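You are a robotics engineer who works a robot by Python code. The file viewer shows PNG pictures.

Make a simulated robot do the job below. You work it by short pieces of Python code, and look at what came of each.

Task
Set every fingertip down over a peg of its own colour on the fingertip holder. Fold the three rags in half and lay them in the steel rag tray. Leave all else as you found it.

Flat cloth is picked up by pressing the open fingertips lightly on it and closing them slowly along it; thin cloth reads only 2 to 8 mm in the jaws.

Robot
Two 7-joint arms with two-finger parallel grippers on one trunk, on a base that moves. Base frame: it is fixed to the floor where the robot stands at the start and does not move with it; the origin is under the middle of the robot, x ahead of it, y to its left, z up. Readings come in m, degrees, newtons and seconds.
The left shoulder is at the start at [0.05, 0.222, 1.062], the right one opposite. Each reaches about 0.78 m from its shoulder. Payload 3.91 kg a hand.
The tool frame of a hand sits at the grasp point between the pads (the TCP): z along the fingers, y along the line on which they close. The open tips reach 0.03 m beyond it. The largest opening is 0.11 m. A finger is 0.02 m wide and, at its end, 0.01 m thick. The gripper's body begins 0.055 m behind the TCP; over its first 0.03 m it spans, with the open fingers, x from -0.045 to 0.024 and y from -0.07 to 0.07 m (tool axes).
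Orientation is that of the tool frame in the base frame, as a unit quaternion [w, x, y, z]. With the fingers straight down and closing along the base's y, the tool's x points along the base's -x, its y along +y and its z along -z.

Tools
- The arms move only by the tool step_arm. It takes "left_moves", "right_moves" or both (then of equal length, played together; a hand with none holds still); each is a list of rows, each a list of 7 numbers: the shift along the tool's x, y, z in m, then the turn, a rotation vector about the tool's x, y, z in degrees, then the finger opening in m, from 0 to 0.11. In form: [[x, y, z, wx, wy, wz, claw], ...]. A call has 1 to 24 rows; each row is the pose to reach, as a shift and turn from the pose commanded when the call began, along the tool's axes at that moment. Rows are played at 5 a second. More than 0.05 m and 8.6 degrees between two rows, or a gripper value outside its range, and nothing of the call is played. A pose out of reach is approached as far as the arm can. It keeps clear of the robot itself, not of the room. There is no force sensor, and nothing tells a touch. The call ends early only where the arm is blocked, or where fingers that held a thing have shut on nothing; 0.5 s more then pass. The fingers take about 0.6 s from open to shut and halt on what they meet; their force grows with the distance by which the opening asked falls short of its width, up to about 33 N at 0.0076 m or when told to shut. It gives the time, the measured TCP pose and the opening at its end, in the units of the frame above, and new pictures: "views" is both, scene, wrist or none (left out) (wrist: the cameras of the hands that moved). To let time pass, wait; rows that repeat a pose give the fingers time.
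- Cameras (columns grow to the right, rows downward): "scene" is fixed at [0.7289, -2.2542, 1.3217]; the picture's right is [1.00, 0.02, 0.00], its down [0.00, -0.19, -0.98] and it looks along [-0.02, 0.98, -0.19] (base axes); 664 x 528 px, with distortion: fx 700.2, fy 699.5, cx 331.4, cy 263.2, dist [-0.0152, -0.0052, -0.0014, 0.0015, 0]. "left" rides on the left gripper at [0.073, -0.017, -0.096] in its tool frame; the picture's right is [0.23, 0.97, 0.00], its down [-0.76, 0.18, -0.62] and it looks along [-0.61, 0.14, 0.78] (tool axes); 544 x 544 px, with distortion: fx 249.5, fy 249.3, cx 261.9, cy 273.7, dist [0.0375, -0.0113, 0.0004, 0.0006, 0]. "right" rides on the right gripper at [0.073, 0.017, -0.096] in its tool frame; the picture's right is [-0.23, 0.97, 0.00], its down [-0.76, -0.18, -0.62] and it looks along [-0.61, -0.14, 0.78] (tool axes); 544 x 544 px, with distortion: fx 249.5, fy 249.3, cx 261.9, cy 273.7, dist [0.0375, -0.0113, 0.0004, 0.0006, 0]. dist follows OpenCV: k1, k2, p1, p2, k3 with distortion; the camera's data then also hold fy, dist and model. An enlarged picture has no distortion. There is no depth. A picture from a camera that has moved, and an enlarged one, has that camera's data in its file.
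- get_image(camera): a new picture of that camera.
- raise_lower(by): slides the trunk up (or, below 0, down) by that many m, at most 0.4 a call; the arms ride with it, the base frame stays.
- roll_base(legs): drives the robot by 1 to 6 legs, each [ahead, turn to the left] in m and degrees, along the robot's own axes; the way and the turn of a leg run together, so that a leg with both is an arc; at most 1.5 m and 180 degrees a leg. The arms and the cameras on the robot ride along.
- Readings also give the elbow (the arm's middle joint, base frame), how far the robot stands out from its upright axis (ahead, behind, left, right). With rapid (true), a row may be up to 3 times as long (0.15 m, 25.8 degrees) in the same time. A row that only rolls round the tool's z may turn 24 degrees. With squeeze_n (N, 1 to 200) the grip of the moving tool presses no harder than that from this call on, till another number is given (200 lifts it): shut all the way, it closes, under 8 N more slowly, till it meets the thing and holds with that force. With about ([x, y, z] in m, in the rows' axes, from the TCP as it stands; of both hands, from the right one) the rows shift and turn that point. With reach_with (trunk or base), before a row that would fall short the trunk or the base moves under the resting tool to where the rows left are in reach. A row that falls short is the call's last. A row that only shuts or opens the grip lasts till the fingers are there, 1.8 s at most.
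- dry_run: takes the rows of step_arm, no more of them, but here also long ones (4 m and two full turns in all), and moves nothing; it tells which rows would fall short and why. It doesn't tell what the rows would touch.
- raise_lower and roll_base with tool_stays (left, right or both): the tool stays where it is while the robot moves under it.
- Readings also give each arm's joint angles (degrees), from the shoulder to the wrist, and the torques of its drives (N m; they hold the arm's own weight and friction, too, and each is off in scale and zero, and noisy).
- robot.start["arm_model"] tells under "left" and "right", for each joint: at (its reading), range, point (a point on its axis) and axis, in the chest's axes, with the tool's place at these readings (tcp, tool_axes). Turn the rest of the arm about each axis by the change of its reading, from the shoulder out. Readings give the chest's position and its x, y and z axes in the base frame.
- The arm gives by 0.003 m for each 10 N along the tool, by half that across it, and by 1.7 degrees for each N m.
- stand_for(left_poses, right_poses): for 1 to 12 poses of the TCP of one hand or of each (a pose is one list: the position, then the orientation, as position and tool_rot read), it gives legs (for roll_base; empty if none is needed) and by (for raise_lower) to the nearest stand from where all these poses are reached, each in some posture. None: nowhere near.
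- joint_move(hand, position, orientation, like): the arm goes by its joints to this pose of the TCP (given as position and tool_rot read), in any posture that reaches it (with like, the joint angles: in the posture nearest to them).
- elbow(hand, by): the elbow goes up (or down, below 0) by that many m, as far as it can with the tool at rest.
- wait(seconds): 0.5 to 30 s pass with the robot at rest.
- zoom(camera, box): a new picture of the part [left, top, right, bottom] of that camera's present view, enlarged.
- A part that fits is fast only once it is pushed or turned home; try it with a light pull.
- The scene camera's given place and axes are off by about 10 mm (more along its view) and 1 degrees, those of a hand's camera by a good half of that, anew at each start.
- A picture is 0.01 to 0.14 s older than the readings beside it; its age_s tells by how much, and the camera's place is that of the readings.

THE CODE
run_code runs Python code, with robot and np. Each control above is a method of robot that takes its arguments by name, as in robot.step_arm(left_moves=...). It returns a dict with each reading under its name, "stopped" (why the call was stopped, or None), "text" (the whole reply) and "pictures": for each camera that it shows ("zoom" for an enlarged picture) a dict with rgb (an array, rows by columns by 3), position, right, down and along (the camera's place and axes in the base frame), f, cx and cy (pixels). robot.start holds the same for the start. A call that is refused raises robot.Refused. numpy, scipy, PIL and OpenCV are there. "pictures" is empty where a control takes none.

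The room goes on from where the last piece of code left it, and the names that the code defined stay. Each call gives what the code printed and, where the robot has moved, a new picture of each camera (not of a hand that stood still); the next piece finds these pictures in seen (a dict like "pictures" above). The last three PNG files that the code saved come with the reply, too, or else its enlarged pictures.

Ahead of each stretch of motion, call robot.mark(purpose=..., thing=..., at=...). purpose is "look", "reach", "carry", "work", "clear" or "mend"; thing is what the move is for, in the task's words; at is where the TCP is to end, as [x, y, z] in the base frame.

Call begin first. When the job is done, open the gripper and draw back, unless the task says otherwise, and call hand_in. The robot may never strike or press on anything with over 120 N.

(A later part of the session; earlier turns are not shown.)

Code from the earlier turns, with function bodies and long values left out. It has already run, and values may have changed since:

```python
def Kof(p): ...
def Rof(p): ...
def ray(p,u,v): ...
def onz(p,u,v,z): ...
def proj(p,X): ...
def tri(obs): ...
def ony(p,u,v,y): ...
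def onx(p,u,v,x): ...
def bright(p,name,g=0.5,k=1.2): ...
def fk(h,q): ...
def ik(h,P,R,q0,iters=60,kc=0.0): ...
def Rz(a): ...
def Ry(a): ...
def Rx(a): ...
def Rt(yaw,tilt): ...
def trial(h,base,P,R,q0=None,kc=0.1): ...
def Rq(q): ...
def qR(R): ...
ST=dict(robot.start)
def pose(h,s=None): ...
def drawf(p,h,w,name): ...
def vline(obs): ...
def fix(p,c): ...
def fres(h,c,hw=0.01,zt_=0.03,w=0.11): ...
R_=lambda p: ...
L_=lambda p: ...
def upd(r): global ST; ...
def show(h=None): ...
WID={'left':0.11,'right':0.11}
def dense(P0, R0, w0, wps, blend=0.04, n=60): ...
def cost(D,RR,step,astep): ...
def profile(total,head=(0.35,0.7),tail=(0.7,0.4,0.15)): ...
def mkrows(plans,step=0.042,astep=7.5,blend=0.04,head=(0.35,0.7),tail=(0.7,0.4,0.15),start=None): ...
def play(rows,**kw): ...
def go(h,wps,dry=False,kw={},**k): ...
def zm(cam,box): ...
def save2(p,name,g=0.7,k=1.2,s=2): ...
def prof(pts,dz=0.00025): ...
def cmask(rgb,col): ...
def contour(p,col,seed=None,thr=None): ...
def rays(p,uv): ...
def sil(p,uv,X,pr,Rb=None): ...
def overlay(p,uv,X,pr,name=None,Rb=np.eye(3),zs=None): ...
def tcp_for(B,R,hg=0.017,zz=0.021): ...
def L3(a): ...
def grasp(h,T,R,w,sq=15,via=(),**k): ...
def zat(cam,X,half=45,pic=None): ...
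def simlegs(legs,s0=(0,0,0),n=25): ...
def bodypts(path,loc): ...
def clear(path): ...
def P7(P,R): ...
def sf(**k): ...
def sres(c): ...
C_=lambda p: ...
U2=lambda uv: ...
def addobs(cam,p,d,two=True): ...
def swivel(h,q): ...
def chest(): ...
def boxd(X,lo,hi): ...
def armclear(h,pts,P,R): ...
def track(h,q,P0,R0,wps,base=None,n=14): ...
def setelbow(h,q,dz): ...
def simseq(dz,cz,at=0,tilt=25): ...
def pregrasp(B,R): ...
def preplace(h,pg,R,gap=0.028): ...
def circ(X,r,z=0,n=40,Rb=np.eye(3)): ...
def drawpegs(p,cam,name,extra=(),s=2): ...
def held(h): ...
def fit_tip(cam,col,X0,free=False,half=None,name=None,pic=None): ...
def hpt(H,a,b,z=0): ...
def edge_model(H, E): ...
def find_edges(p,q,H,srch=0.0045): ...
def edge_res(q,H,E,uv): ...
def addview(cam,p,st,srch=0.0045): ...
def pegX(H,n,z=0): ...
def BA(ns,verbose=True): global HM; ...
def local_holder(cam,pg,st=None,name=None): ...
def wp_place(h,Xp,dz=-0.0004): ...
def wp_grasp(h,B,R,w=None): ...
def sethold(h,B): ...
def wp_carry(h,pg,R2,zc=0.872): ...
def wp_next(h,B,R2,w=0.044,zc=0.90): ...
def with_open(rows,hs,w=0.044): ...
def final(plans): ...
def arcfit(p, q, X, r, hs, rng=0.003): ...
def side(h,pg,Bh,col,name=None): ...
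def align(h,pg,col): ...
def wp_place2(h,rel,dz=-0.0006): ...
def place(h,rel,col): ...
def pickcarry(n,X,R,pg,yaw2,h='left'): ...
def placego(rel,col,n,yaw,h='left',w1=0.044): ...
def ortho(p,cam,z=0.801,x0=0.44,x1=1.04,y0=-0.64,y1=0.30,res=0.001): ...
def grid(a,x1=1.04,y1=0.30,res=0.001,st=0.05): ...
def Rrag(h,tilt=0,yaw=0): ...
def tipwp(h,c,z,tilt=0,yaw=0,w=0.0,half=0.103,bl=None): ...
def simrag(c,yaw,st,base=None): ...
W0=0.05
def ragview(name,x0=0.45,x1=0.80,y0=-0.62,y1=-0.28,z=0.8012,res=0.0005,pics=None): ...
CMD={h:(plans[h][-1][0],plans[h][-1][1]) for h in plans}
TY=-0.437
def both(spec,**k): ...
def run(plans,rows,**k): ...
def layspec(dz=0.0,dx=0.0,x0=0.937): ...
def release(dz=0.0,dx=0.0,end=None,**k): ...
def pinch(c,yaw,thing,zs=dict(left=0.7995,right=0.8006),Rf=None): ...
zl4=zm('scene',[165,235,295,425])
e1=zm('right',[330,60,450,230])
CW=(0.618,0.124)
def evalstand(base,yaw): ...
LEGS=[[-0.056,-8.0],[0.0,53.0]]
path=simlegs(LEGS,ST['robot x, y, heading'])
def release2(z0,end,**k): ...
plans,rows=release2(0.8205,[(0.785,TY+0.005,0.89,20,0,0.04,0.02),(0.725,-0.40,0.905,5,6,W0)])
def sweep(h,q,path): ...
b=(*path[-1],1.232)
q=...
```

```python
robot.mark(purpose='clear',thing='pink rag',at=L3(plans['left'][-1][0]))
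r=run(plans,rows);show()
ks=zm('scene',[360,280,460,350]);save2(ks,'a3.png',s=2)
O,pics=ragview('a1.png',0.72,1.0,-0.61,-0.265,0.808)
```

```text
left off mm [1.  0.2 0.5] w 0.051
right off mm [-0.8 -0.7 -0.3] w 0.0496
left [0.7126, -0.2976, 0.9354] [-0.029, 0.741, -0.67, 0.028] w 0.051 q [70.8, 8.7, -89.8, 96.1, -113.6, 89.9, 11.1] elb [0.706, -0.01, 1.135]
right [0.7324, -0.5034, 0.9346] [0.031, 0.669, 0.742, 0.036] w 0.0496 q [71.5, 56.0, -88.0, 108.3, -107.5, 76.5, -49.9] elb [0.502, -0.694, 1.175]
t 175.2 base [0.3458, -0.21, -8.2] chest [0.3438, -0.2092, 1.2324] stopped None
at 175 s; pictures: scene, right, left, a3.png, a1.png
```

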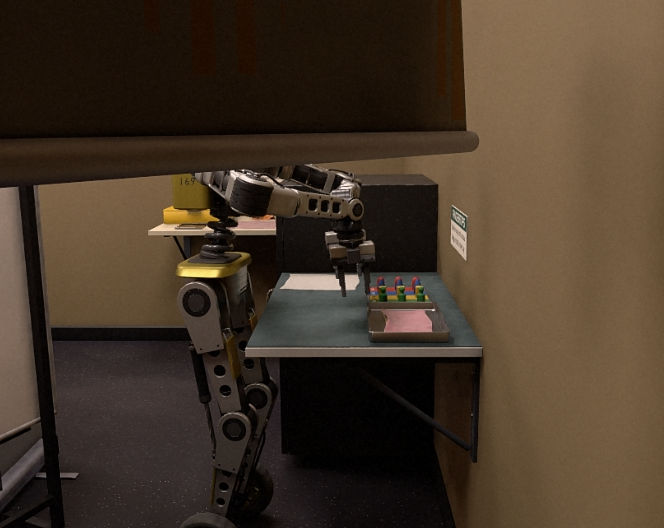

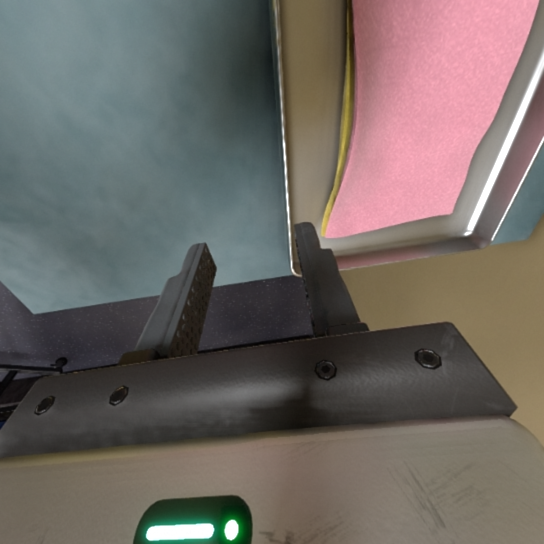

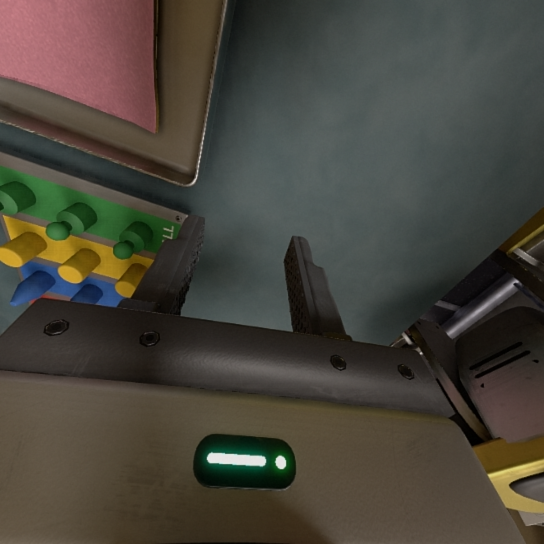

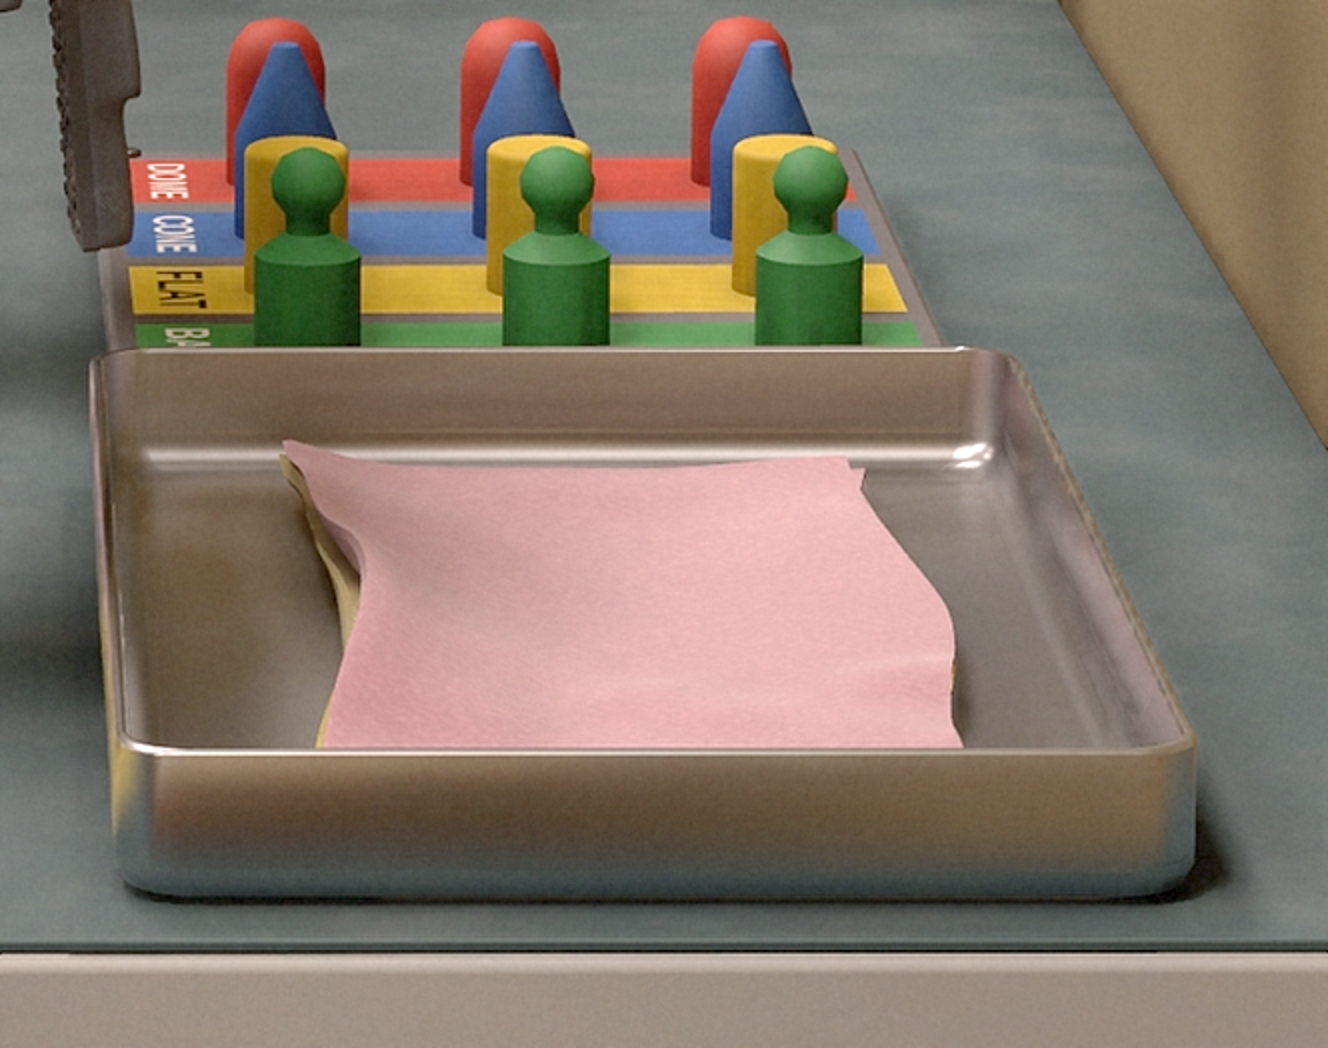

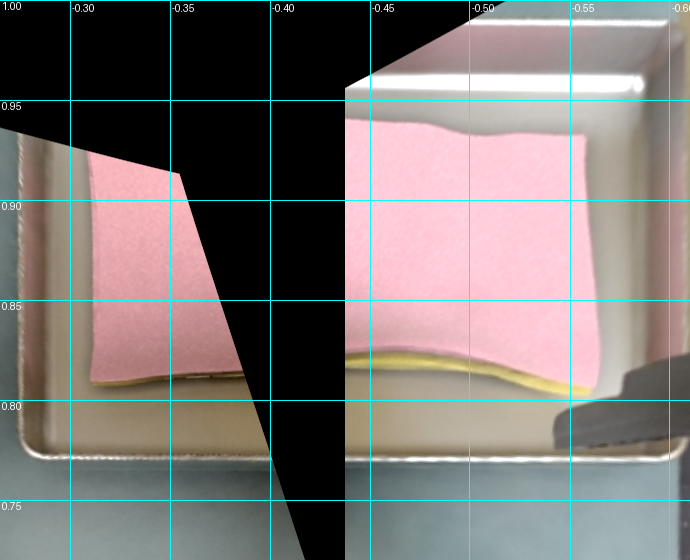

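```python
robot.mark(purpose='reach',thing='white rag',at=[0.614,0.0,0.935])
r=upd(robot.roll_base(legs=LEGS));show()
```

```text
left [0.612, -0.0009, 0.935] [-0.037, 0.941, -0.335, 0.014] w 0.051 q [70.8, 8.6, -89.9, 96.0, -113.7, 90.1, 11.7] elb [0.405, 0.199, 1.135]
right [0.7712, -0.1328, 0.9347] [0.014, 0.337, 0.941, 0.042] w 0.0496 q [71.5, 55.8, -87.9, 108.1, -107.3, 76.8, -50.0] elb [0.741, -0.429, 1.175]
t 178.7 base [0.2871, -0.1941, 36.8] chest [0.2877, -0.1971, 1.2324] stopped None
at 179 s; pictures: scene, right, left
```

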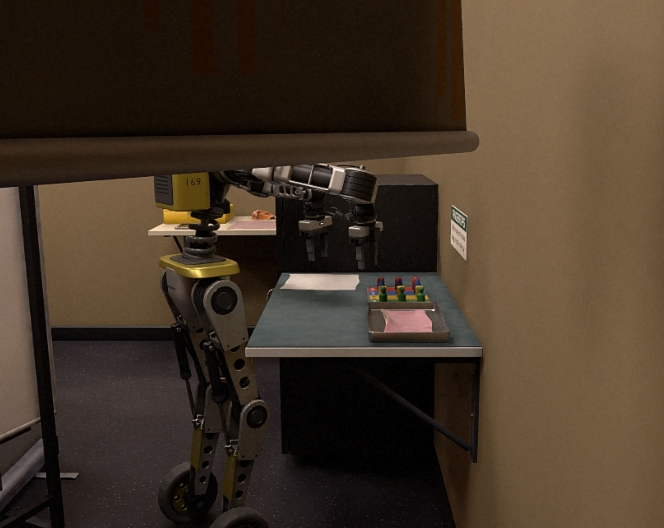

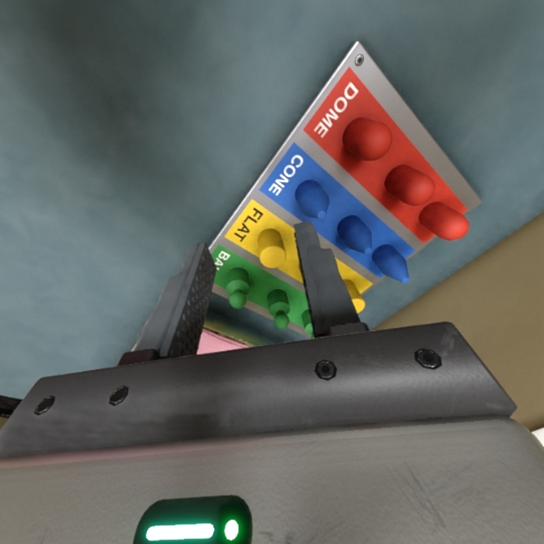

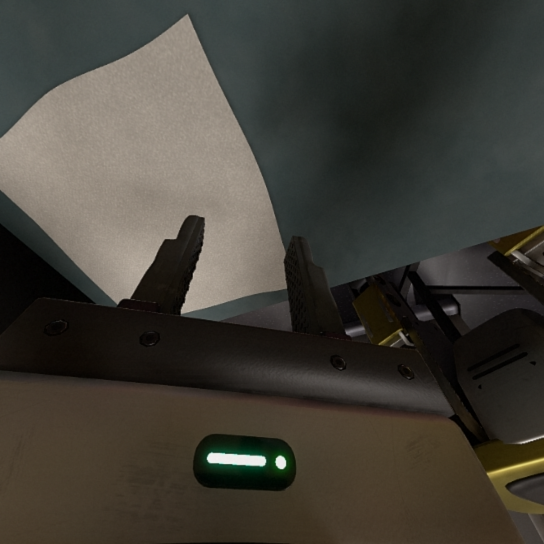

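```python
for h in CMD: CMD[h]=pose(h)
CW=(0.6195,0.125);YW=86.5
plans,rows=both([(0.665,0.0,0.90,3,63,W0,0.03),(0.64,0.07,0.885,1,75,W0,0.03),(0.622,0.118,0.858,0,85,W0,0.02),(CW[0],CW[1],0.835,0,YW,W0)],step=0.04)
print(len(rows['left_moves']));t=robot.dry_run(**rows)['text'];print(t)
tk=[track(h,np.array(ST[h+'_joint angles']),*pose(h),plans[h]+[tipwp(h,CW,0.80,0,YW)]) for h in plans];print([(np.round(k[0]),k[2:]) for k in tk])
if 'every row is in reach' in t and min(k[2][0] for k in tk)>0.025 and max(k[3] for k in tk)<0.001:
    robot.mark(purpose='reach',thing='white rag',at=L3(plans['left'][-1][0]))
    r=run(plans,rows);show()
    pics={h:robot.get_image(camera=h)['pictures'][h] for h in('left','right')}
    a=ortho(pics['left'],'left',0.8012,0.45,0.80,-0.04,0.30,0.0005);b_=ortho(pics['right'],'right',0.8012,0.45,0.80,-0.04,0.30,0.0005)
    O=np.vstack([b_[:360],a[360:]]);grid(np.clip((O/255.)**0.7*255*1.1,0,255).astype('uint8'),0.80,0.30,0.0005).save('a1.png')
```

```text
10
every row is in reach
[(array([  57.,   36.,  -90.,  101., -120.,   77.,   28.]), (array([0.0587, 0.3315]), np.float64(2.4484438677805925e-05), np.float64(24.51811421561017))), (array([  67.,   -6.,  -92.,   33., -103.,   71.,  -98.]), (array([0.133 , 0.2057]), np.float64(9.992264629708559e-05), np.float64(17.10601902800837)))]
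left off mm [-0.4 -0.3  0.1] w 0.051
right off mm [-0.2  0.4  0.3] w 0.0496
left [0.5163, 0.131, 0.8651] [0.0, 1.0, -0.031, 0.001] w 0.051 q [59.9, 37.3, -87.8, 105.6, -117.6, 81.1, 29.8] elb [0.27, 0.272, 1.108]
right [0.7221, 0.1191, 0.8653] [-0.002, 0.03, 1.0, -0.002] w 0.0496 q [70.3, -2.4, -90.7, 41.1, -103.1, 75.6, -94.5] elb [0.665, -0.152, 1.132]
t 181.1 base [0.2871, -0.1941, 36.8] chest [0.2877, -0.197, 1.2325] stopped None
at 181 s; pictures: scene, right, left, a1.png
```

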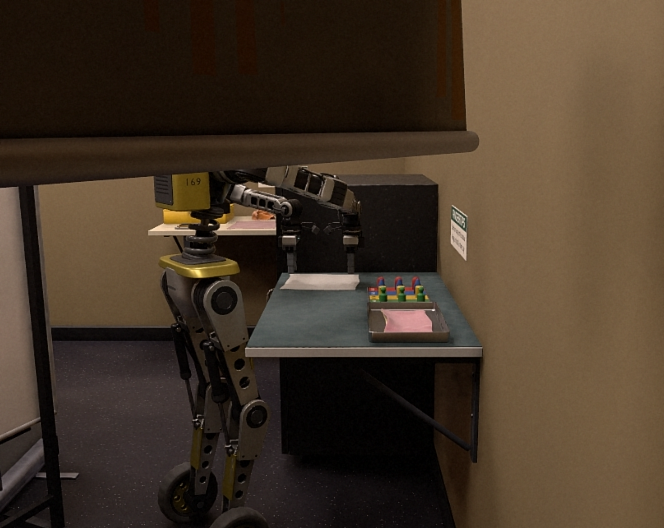

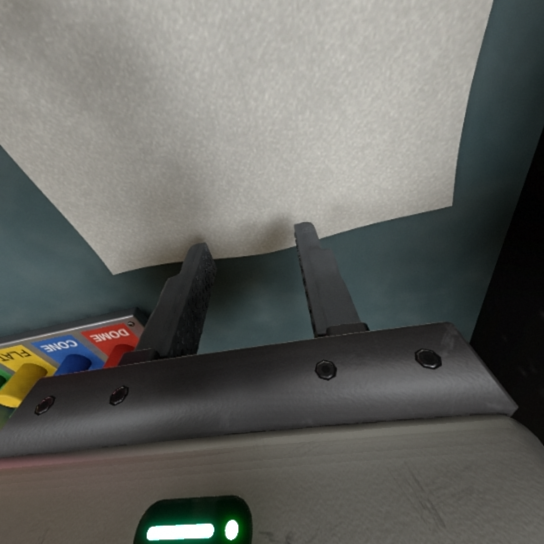

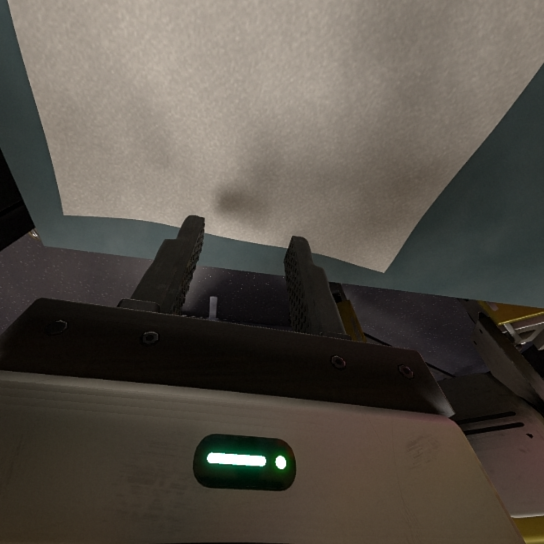

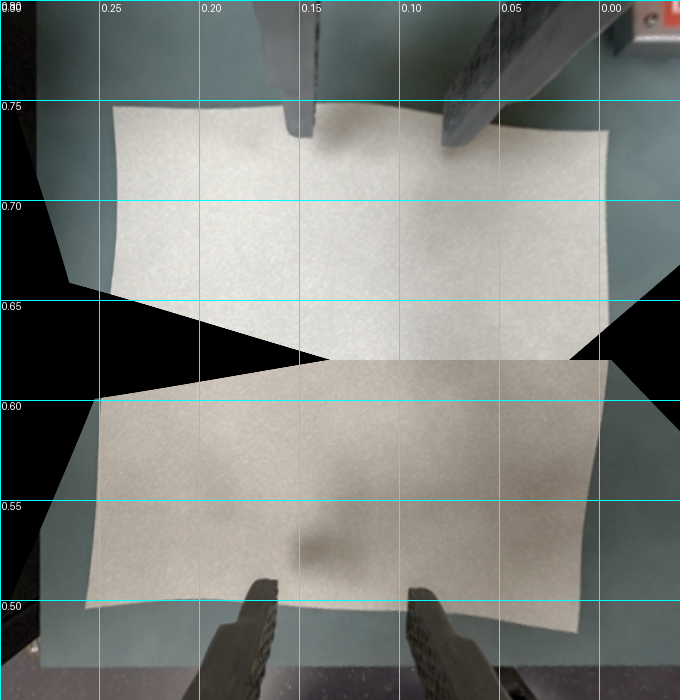

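```python
CW=(0.622,0.1253);YW=86.5
ok=pinch(CW,YW,'white rag',zs=dict(left=0.7996,right=0.8000))
pics={h:robot.get_image(camera=h)['pictures'][h] for h in('left','right')}
a=ortho(pics['left'],'left',0.8012,0.45,0.80,-0.04,0.30,0.0005);b_=ortho(pics['right'],'right',0.8012,0.45,0.80,-0.04,0.30,0.0005)
O=np.vstack([b_[:360],a[360:]]);grid(np.clip((O/255.)**0.7*255*1.1,0,255).astype('uint8'),0.80,0.30,0.0005).save('a1.png')
```

```text
left off mm [0.2 0.1 2.1] w 0.0484
right off mm [-0.  -0.3  2.4] w 0.0496
left [0.5199, 0.1316, 0.8316] [-0.001, 1.0, -0.029, 0.002] w 0.0022 q [56.9, 35.3, -89.2, 100.4, -120.4, 77.3, 28.4] elb [0.273, 0.263, 1.094]
right [0.7248, 0.1195, 0.8324] [0.002, 0.03, 1.0, 0.005] w 0.0025 q [67.1, -5.8, -91.4, 32.8, -103.7, 71.0, -98.8] elb [0.648, -0.144, 1.118]
t 185.8 base [0.2871, -0.1941, 36.8] chest [0.2873, -0.1972, 1.2324] stopped None
at 186 s; pictures: scene, right, left, a1.png
```

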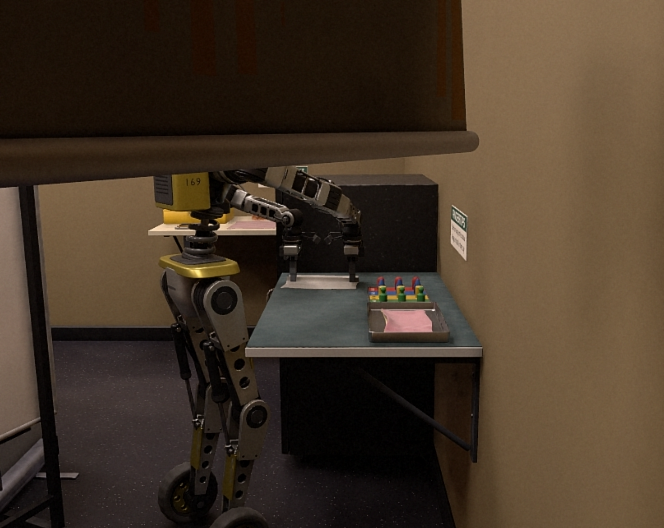

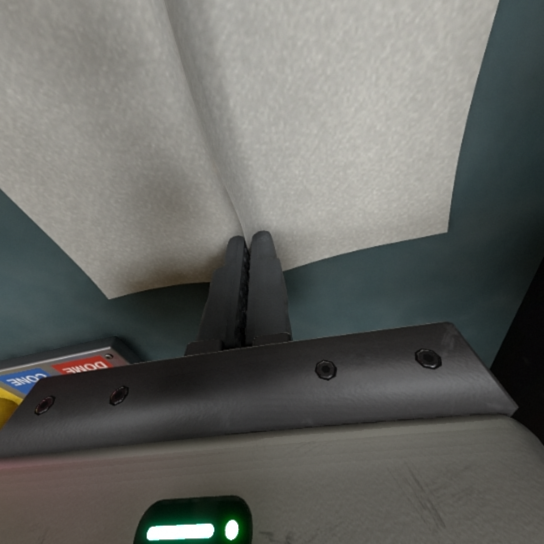

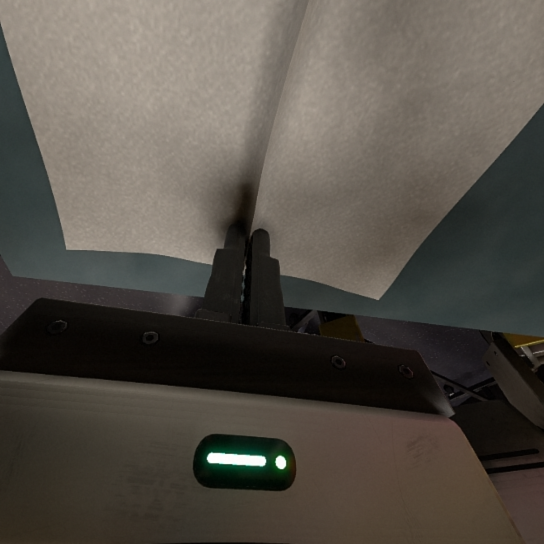

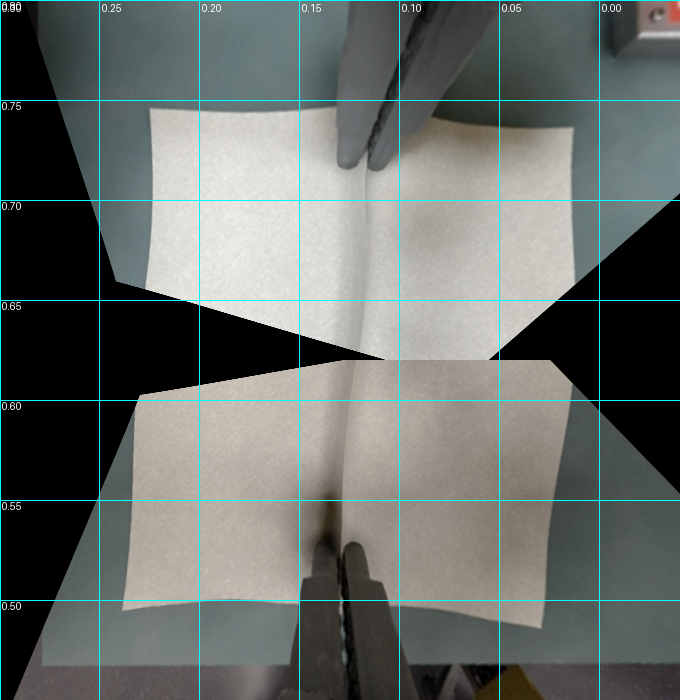

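```python
plans,rows=both([(CW[0],CW[1]-0.004,0.93,0,YW,0.0,0.04),(0.63,0.07,0.968,0,76,0.0,0.03),(0.642,0.02,0.975,0,66,0.0,0.03),(0.654,-0.03,0.975,0,56,0.0,0.03),(0.665,-0.075,0.975,0,47,0.0)],step=0.032,head=(0.3,0.6,0.85),tail=(0.85,0.65,0.45,0.25,0.1))
print(len(rows['left_moves']));t=robot.dry_run(**rows)['text'];print(t)
LEG2=[[0.0,-58.8],[0.061,14.0]];path=simlegs(LEG2,ST['robot x, y, heading']);print(path[-1])
good='every row is in reach' in t
for h in plans:
    k=track(h,np.array(ST[h+'_joint angles']),*pose(h),plans[h]);sw=sweep(h,k[0],path);print(np.round(k[0]),k[2:],sw[:2]);good&=k[2][0]>0.025 and sw[0].min()>0.03 and k[4]>4
if good:
    robot.mark(purpose='work',thing='white rag',at=L3(plans['left'][-1][0]))
    r=run(plans,rows);show()
    ks=zm('scene',[270,200,400,320]);save2(ks,'a3.png',s=2)
    if not r['stopped'] and min(ST['left_width'],ST['right_width'])>0.0015:
        robot.mark(purpose='carry',thing='white rag',at=L3(sweep('left',np.array(ST['left_joint angles']),path)[1]))
        r=upd(robot.roll_base(legs=LEG2));show()
        ks=zm('scene',[300,220,430,350]);save2(ks,'a2.png',s=2)
```

```text
17
every row is in reach
[ 0.3459 -0.2098 -8.    ]
[  76.   11.  -83.  103. -102.   97.   10.] (array([0.0553, 0.3516]), np.float64(3.369948246947755e-05), np.float64(17.60140761508444)) (array([0.0617, 0.2611]), array([ 0.696 , -0.2863,  1.0046]))
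[ 78.  58. -83. 116. -97.  90. -42.] (array([0.1327, 0.2219]), np.float64(9.646090938707059e-05), np.float64(17.569297694751203)) (array([0.3731, 0.2238]), array([ 0.7039, -0.4922,  1.0046]))
left off mm [ 0.4  1.  -0.1] w 0.0022
right off mm [-1.  -0.5 -1.3] w 0.0025
left [0.5901, -0.0038, 1.0049] [0.0, 0.931, -0.365, 0.001] w 0.0022 q [75.9, 11.2, -82.8, 102.7, -102.6, 97.1, 10.3] elb [0.403, 0.214, 1.163]
right [0.7393, -0.1457, 1.0037] [0.002, 0.367, 0.93, 0.005] w 0.0025 q [78.1, 57.8, -83.5, 116.3, -97.7, 89.2, -42.0] elb [0.743, -0.436, 1.198]
t 189.5 base [0.2871, -0.1941, 36.8] chest [0.2876, -0.1969, 1.2324] stopped None
left [0.685, -0.303, 1.0046] [0.0, -0.706, 0.708, 0.0] w 0.0022 q [75.9, 11.1, -82.8, 102.6, -102.6, 97.2, 10.3] elb [0.717, -0.018, 1.163]
right [0.6827, -0.5084, 1.0036] [0.004, 0.71, 0.705, 0.003] w 0.0024 q [78.1, 57.7, -83.5, 116.2, -97.8, 89.2, -41.9] elb [0.472, -0.708, 1.198]
t 196.5 base [0.3382, -0.2127, -10.5] chest [0.3381, -0.2118, 1.2324] stopped stopped in leg 2: the robot was blocked (the scanner: something stands in the base's way); the commanded pose is now the measured one
at 197 s; pictures: scene, right, left, a3.png, a2.png
```

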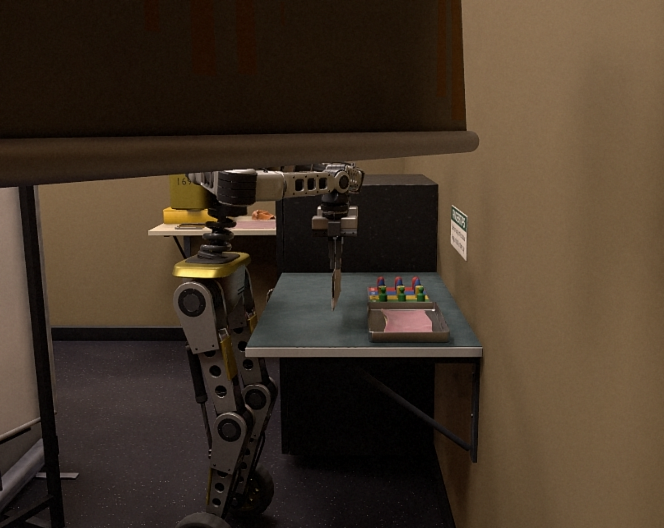

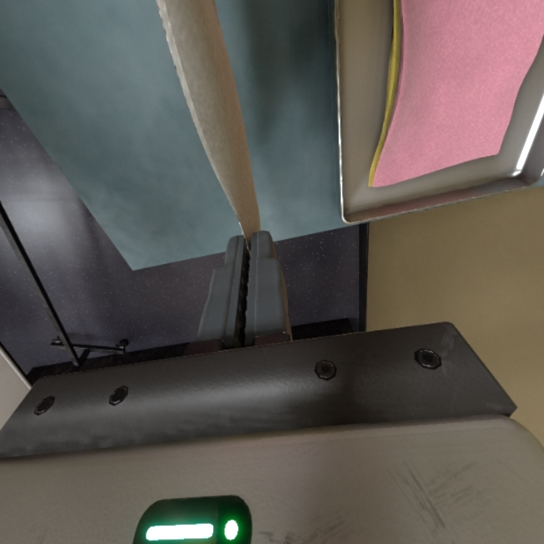

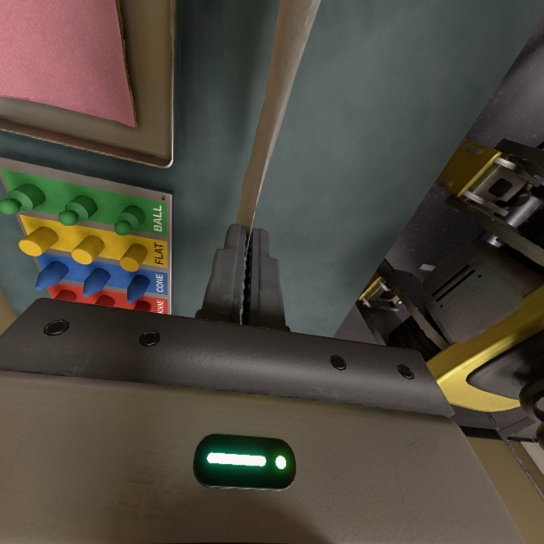

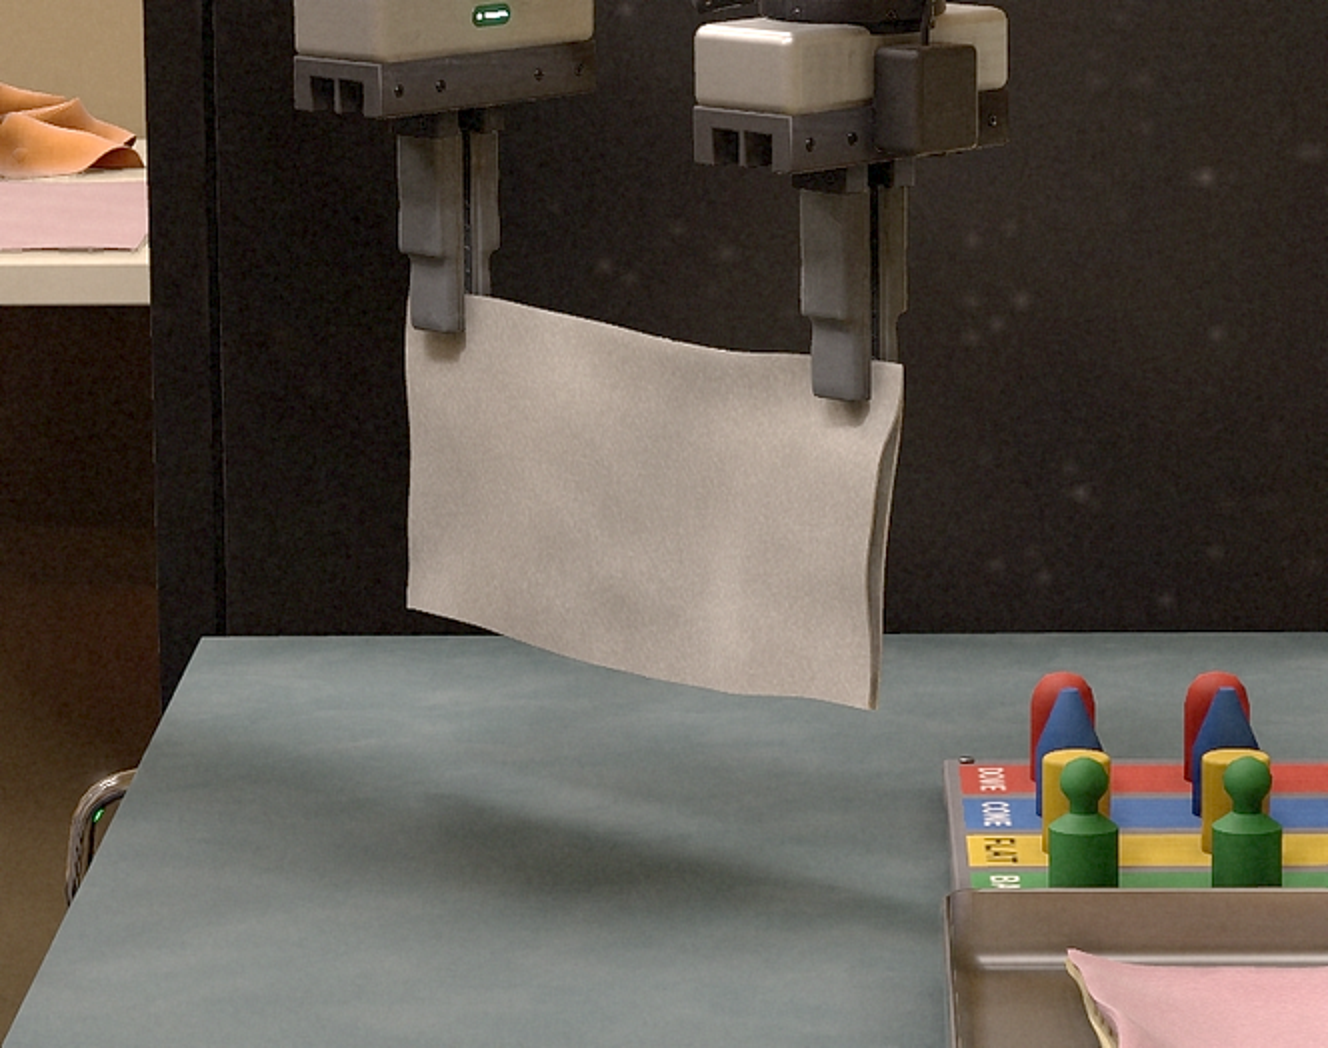

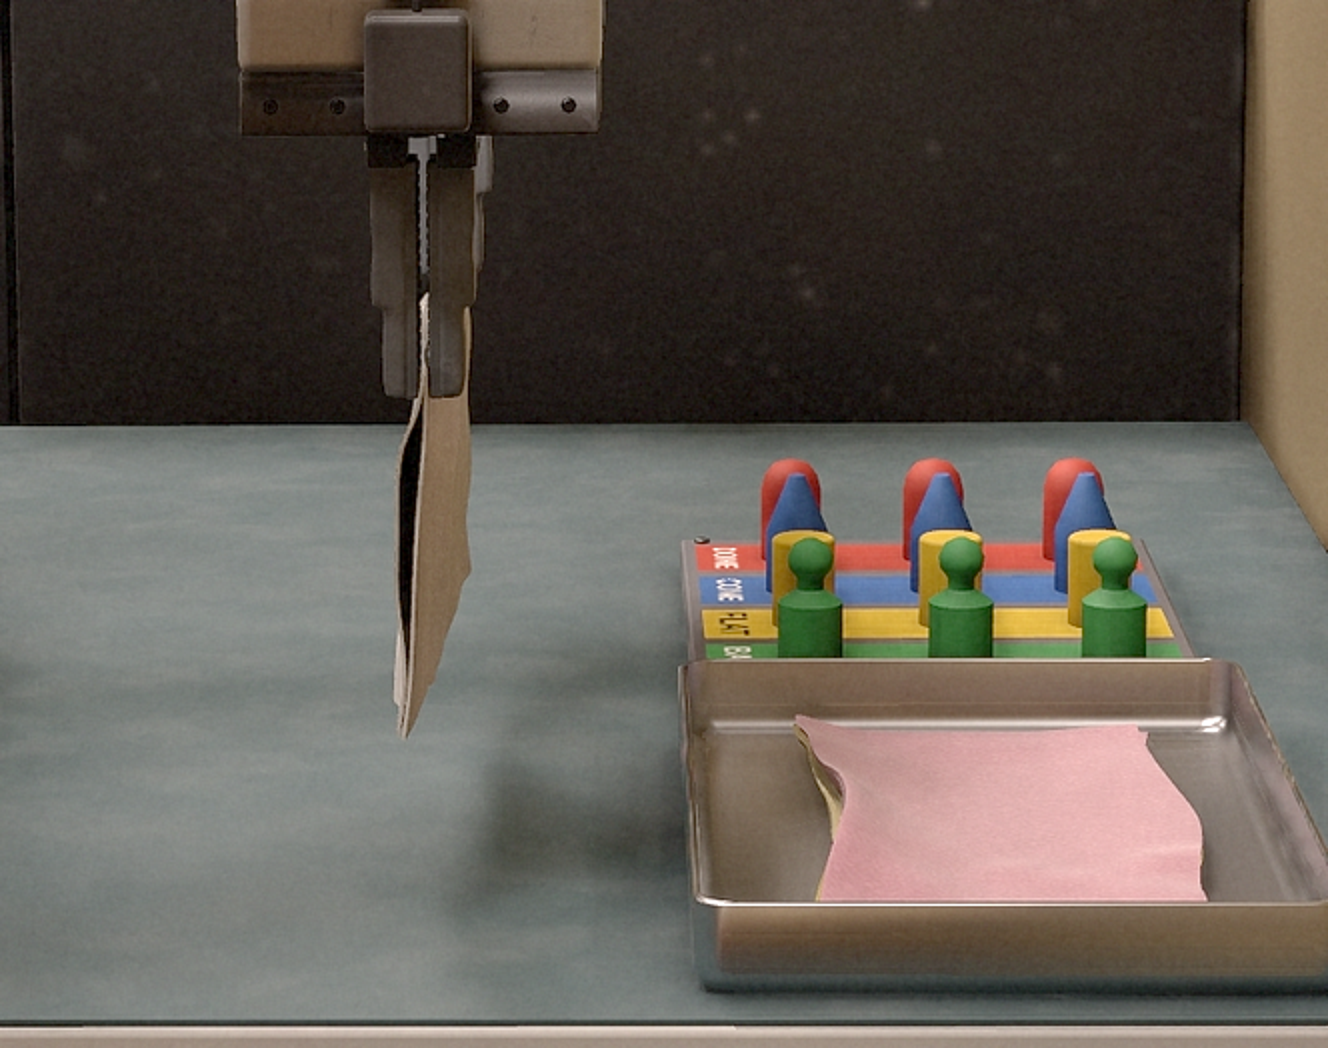

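```python
for h in CMD: CMD[h]=pose(h)
plans,rows=both([(0.80,TY,0.975,11,0,0.0,0.05),(0.927,TY,0.946,21,0,0.0)],step=0.03,head=(0.3,0.6,0.85),tail=(0.85,0.65,0.45,0.25,0.1))
print(len(rows['left_moves']));t=robot.dry_run(**rows)['text'];print(t)
sp=layspec(0.006,0.0,0.935);sp[-3]=(0.87,TY,0.866,24,0,0.0,0.015);sp[-2]=(0.843,TY,0.841,26,0,0.0,0.012);sp[-1]=(0.822,TY,0.826,27,0,0.0)
tk=[track(h,np.array(ST[h+'_joint angles']),*pose(h),plans[h]+both(sp)[0][h])[2:] for h in plans];print(tk)
if 'every row is in reach' in t and max(k[1] for k in tk)<0.001:
    robot.mark(purpose='carry',thing='white rag',at=L3(plans['left'][-1][0]))
    r=run(plans,rows);show()
    ks=zm('scene',[350,240,480,350]);save2(ks,'a3.png',s=2)
```

```text
12
every row is in reach
[(array([0.283 , 0.0663]), np.float64(6.0214348064268105e-05), np.float64(17.801188506471348)), (array([0.7175, 0.0663]), np.float64(9.876903802588821e-05), np.float64(25.761951447310494))]
left off mm [ 0.2  0.4 -0.1] w 0.0022
right off mm [ 0.6  0.7 -0. ] w 0.0024
left [0.9164, -0.3336, 0.9739] [-0.128, 0.695, -0.695, 0.129] w 0.0022 q [80.0, -1.1, -89.4, 53.3, -117.9, 76.3, -21.5] elb [0.711, -0.081, 1.181]
right [0.9168, -0.5393, 0.974] [0.13, 0.694, 0.697, 0.129] w 0.0024 q [76.3, 31.8, -80.9, 64.0, -109.5, 66.9, -67.2] elb [0.573, -0.624, 1.173]
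t 199.4 base [0.3382, -0.2127, -10.5] chest [0.3381, -0.2119, 1.2324] stopped None
at 199 s; pictures: scene, right, left, a3.png
```

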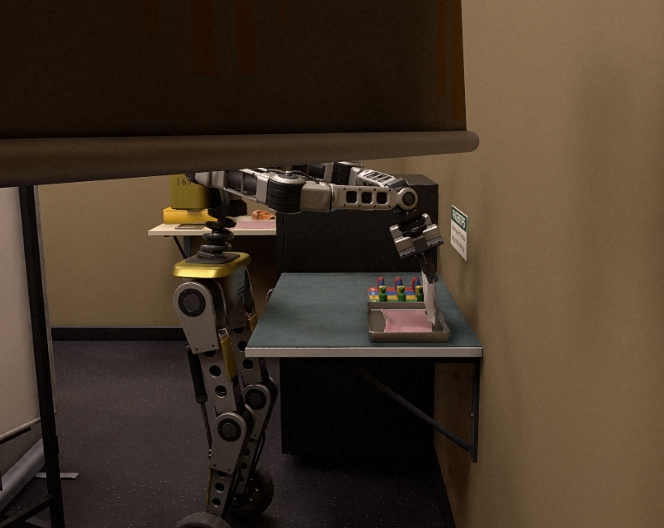

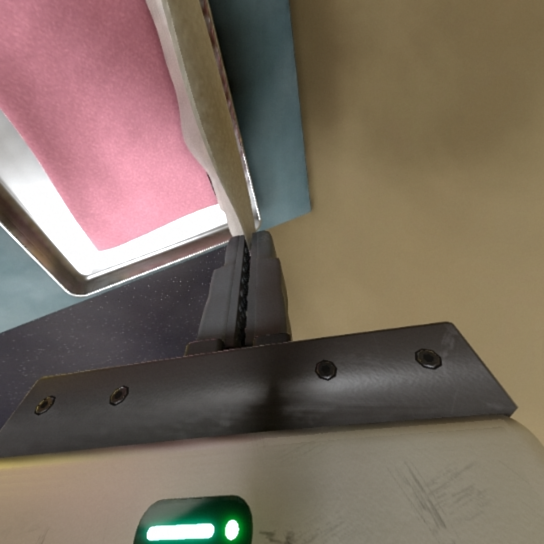

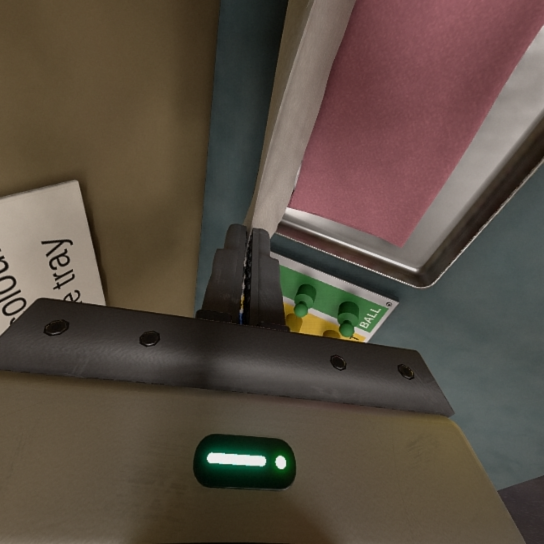

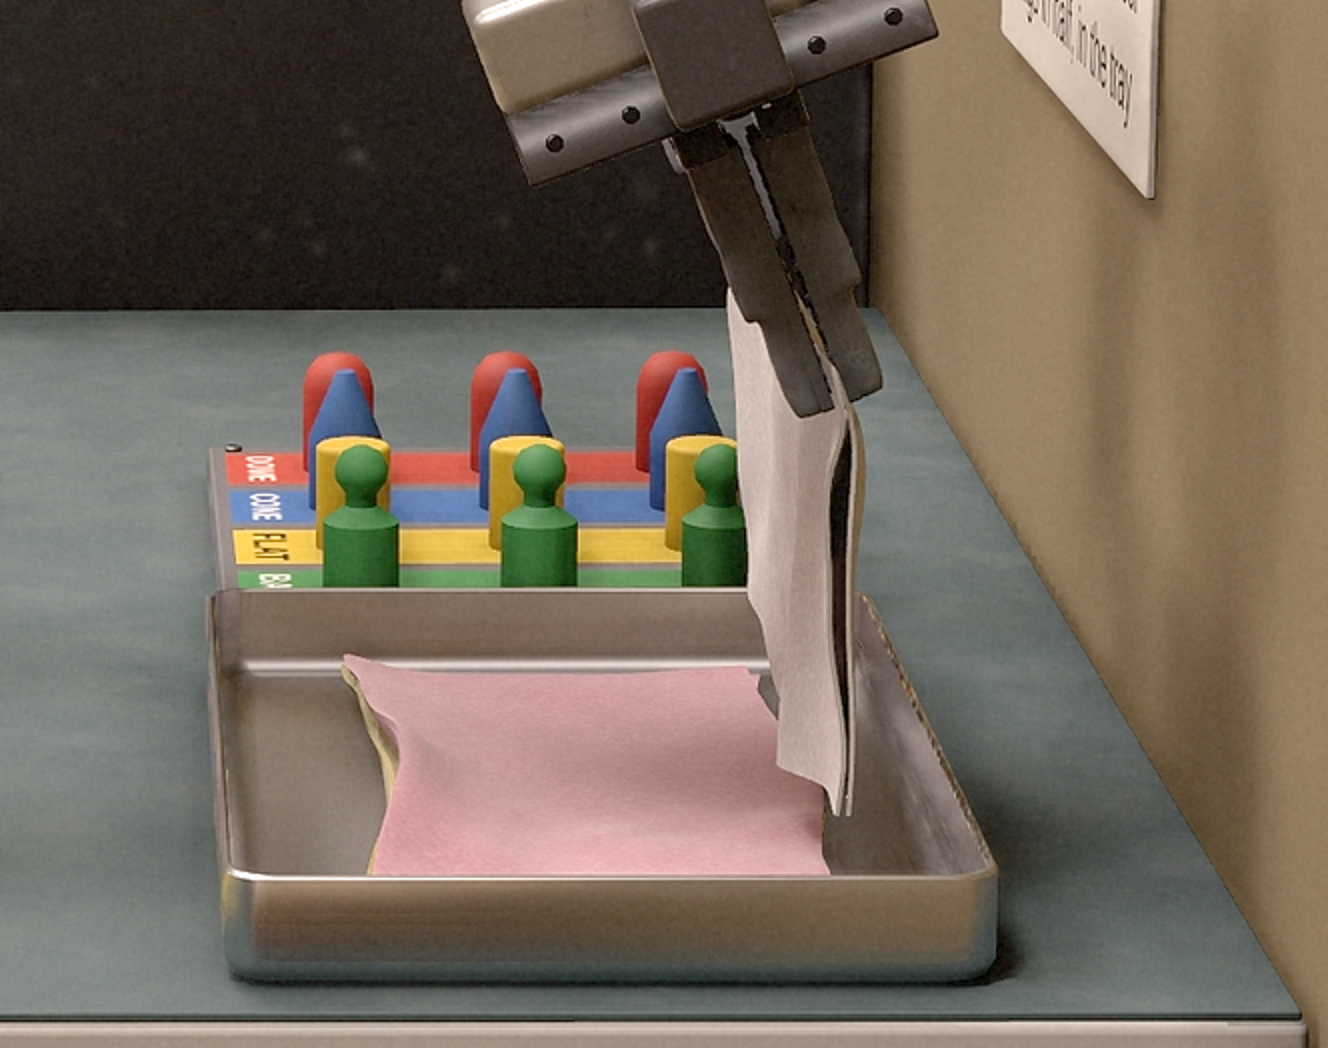

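```python
sp=[(0.941,TY,0.924,22,0,0.0,0.008),(0.923,TY,0.910,22,0,0.0,0.012),(0.90,TY,0.893,23,0,0.0,0.015),(0.868,TY,0.866,24,0,0.0,0.015),(0.838,TY,0.841,26,0,0.0,0.012),(0.814,TY,0.826,27,0,0.0)]
plans,rows=both(sp,step=0.014,head=(0.5,0.8),tail=(0.8,0.5,0.25));t=robot.dry_run(**rows)['text'];print(len(rows['left_moves']),t)
if 'every row is in reach' in t:
    robot.mark(purpose='carry',thing='white rag',at=L3(plans['left'][-1][0]))
    r=run(plans,rows);show()
    ks=zm('scene',[350,260,470,350]);save2(ks,'a3.png',s=2)
    O,pics=ragview('a1.png',0.72,1.0,-0.61,-0.265,0.812)
```

```text
16 every row is in reach
left off mm [0.1 0.3 0.2] w 0.0022
right off mm [0.  0.4 0.3] w 0.0024
left [0.8005, -0.3337, 0.8529] [0.162, -0.688, 0.688, -0.165] w 0.0022 q [67.3, 2.3, -102.1, 76.1, -137.6, 74.4, 7.7] elb [0.695, -0.06, 1.114]
right [0.8004, -0.5396, 0.853] [0.162, 0.688, 0.688, 0.165] w 0.0024 q [59.5, 49.2, -87.7, 91.9, -131.2, 49.6, -44.4] elb [0.486, -0.681, 1.127]
t 204.1 base [0.3382, -0.2127, -10.5] chest [0.3381, -0.2118, 1.2329] stopped None
at 205 s; pictures: scene, right, left, a3.png, a1.png
```

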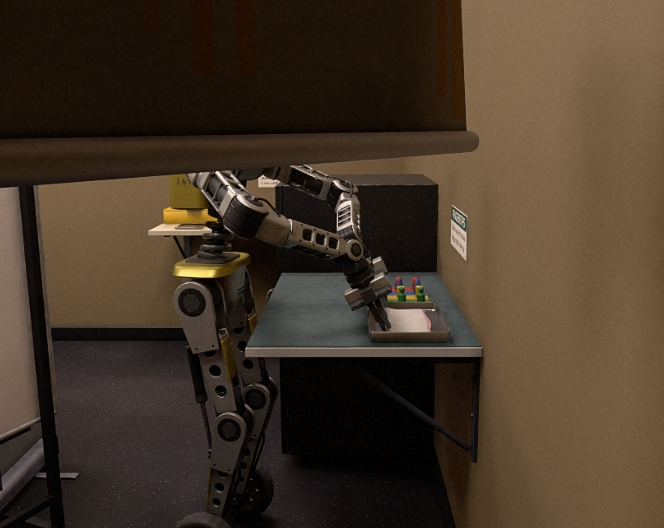

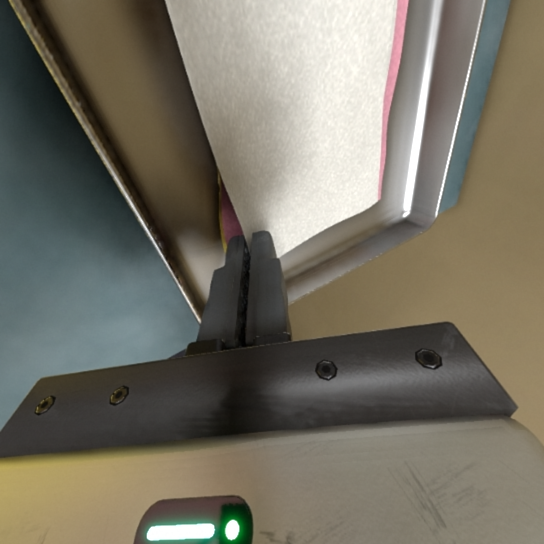

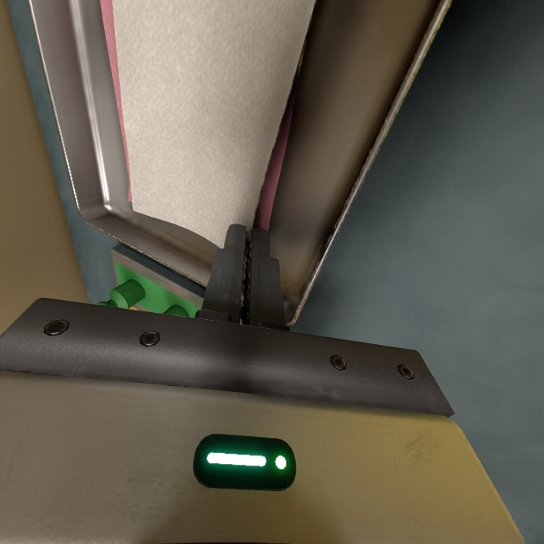

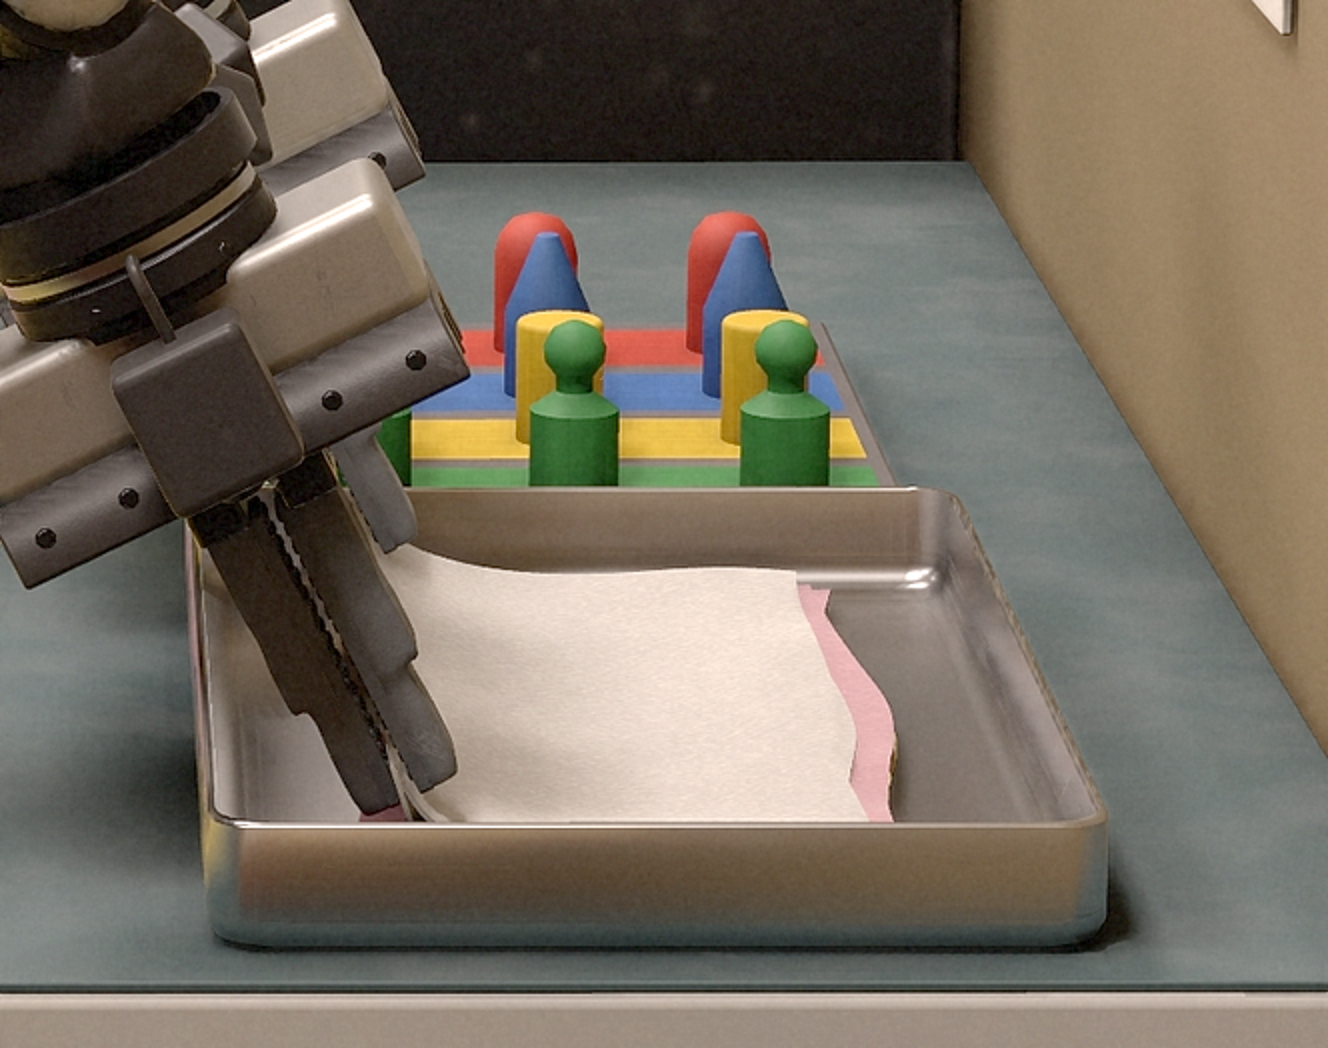

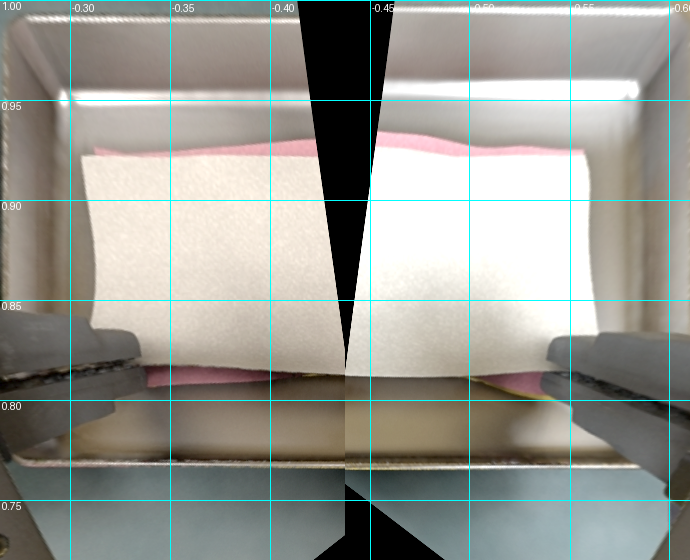

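```python
for h in WID: WID[h]=0.014
plans,rows=both([(0.7995,TY,0.854,27,0,0.018,0.01),(0.775,TY,0.90,23,0,0.04,0.025),(0.715,TY,0.965,20,0,0.08)],step=0.03,head=(0.25,0.5,0.8))
for kk in rows: rows[kk]=[[0,0,0,0,0,0,0.0135]]+rows[kk]
t=robot.dry_run(**rows)['text'];print(len(rows['left_moves']),t)
if 'every row is in reach' in t:
    robot.mark(purpose='clear',thing='white rag',at=L3(plans['left'][-1][0]))
    r=run(plans,rows);show()
    ks=zm('scene',[360,265,460,350]);save2(ks,'a3.png',s=2)
    O,pics=ragview('a1.png',0.72,1.0,-0.61,-0.265,0.812)
    kf=zat('left',np.array([0.873,-0.14,0.83]),90);save2(kf,'a2.png',s=2)
```

```text
10 every row is in reach
left off mm [0.4 0.2 0. ] w 0.0783
right off mm [-0.  -0.3  0.4] w 0.0785
left [0.7051, -0.3338, 0.9932] [0.123, -0.696, 0.697, -0.121] w 0.0783 q [77.1, 3.9, -89.7, 102.3, -121.7, 98.5, 16.8] elb [0.714, -0.055, 1.165]
right [0.7047, -0.5403, 0.9936] [0.125, 0.695, 0.697, 0.122] w 0.0785 q [70.9, 67.9, -80.7, 122.9, -115.3, 72.7, -43.3] elb [0.42, -0.726, 1.192]
t 207.4 base [0.3382, -0.2127, -10.5] chest [0.3381, -0.2118, 1.2316] stopped None
at 207 s; pictures: scene, right, left, a3.png, a1.png, a2.png
```

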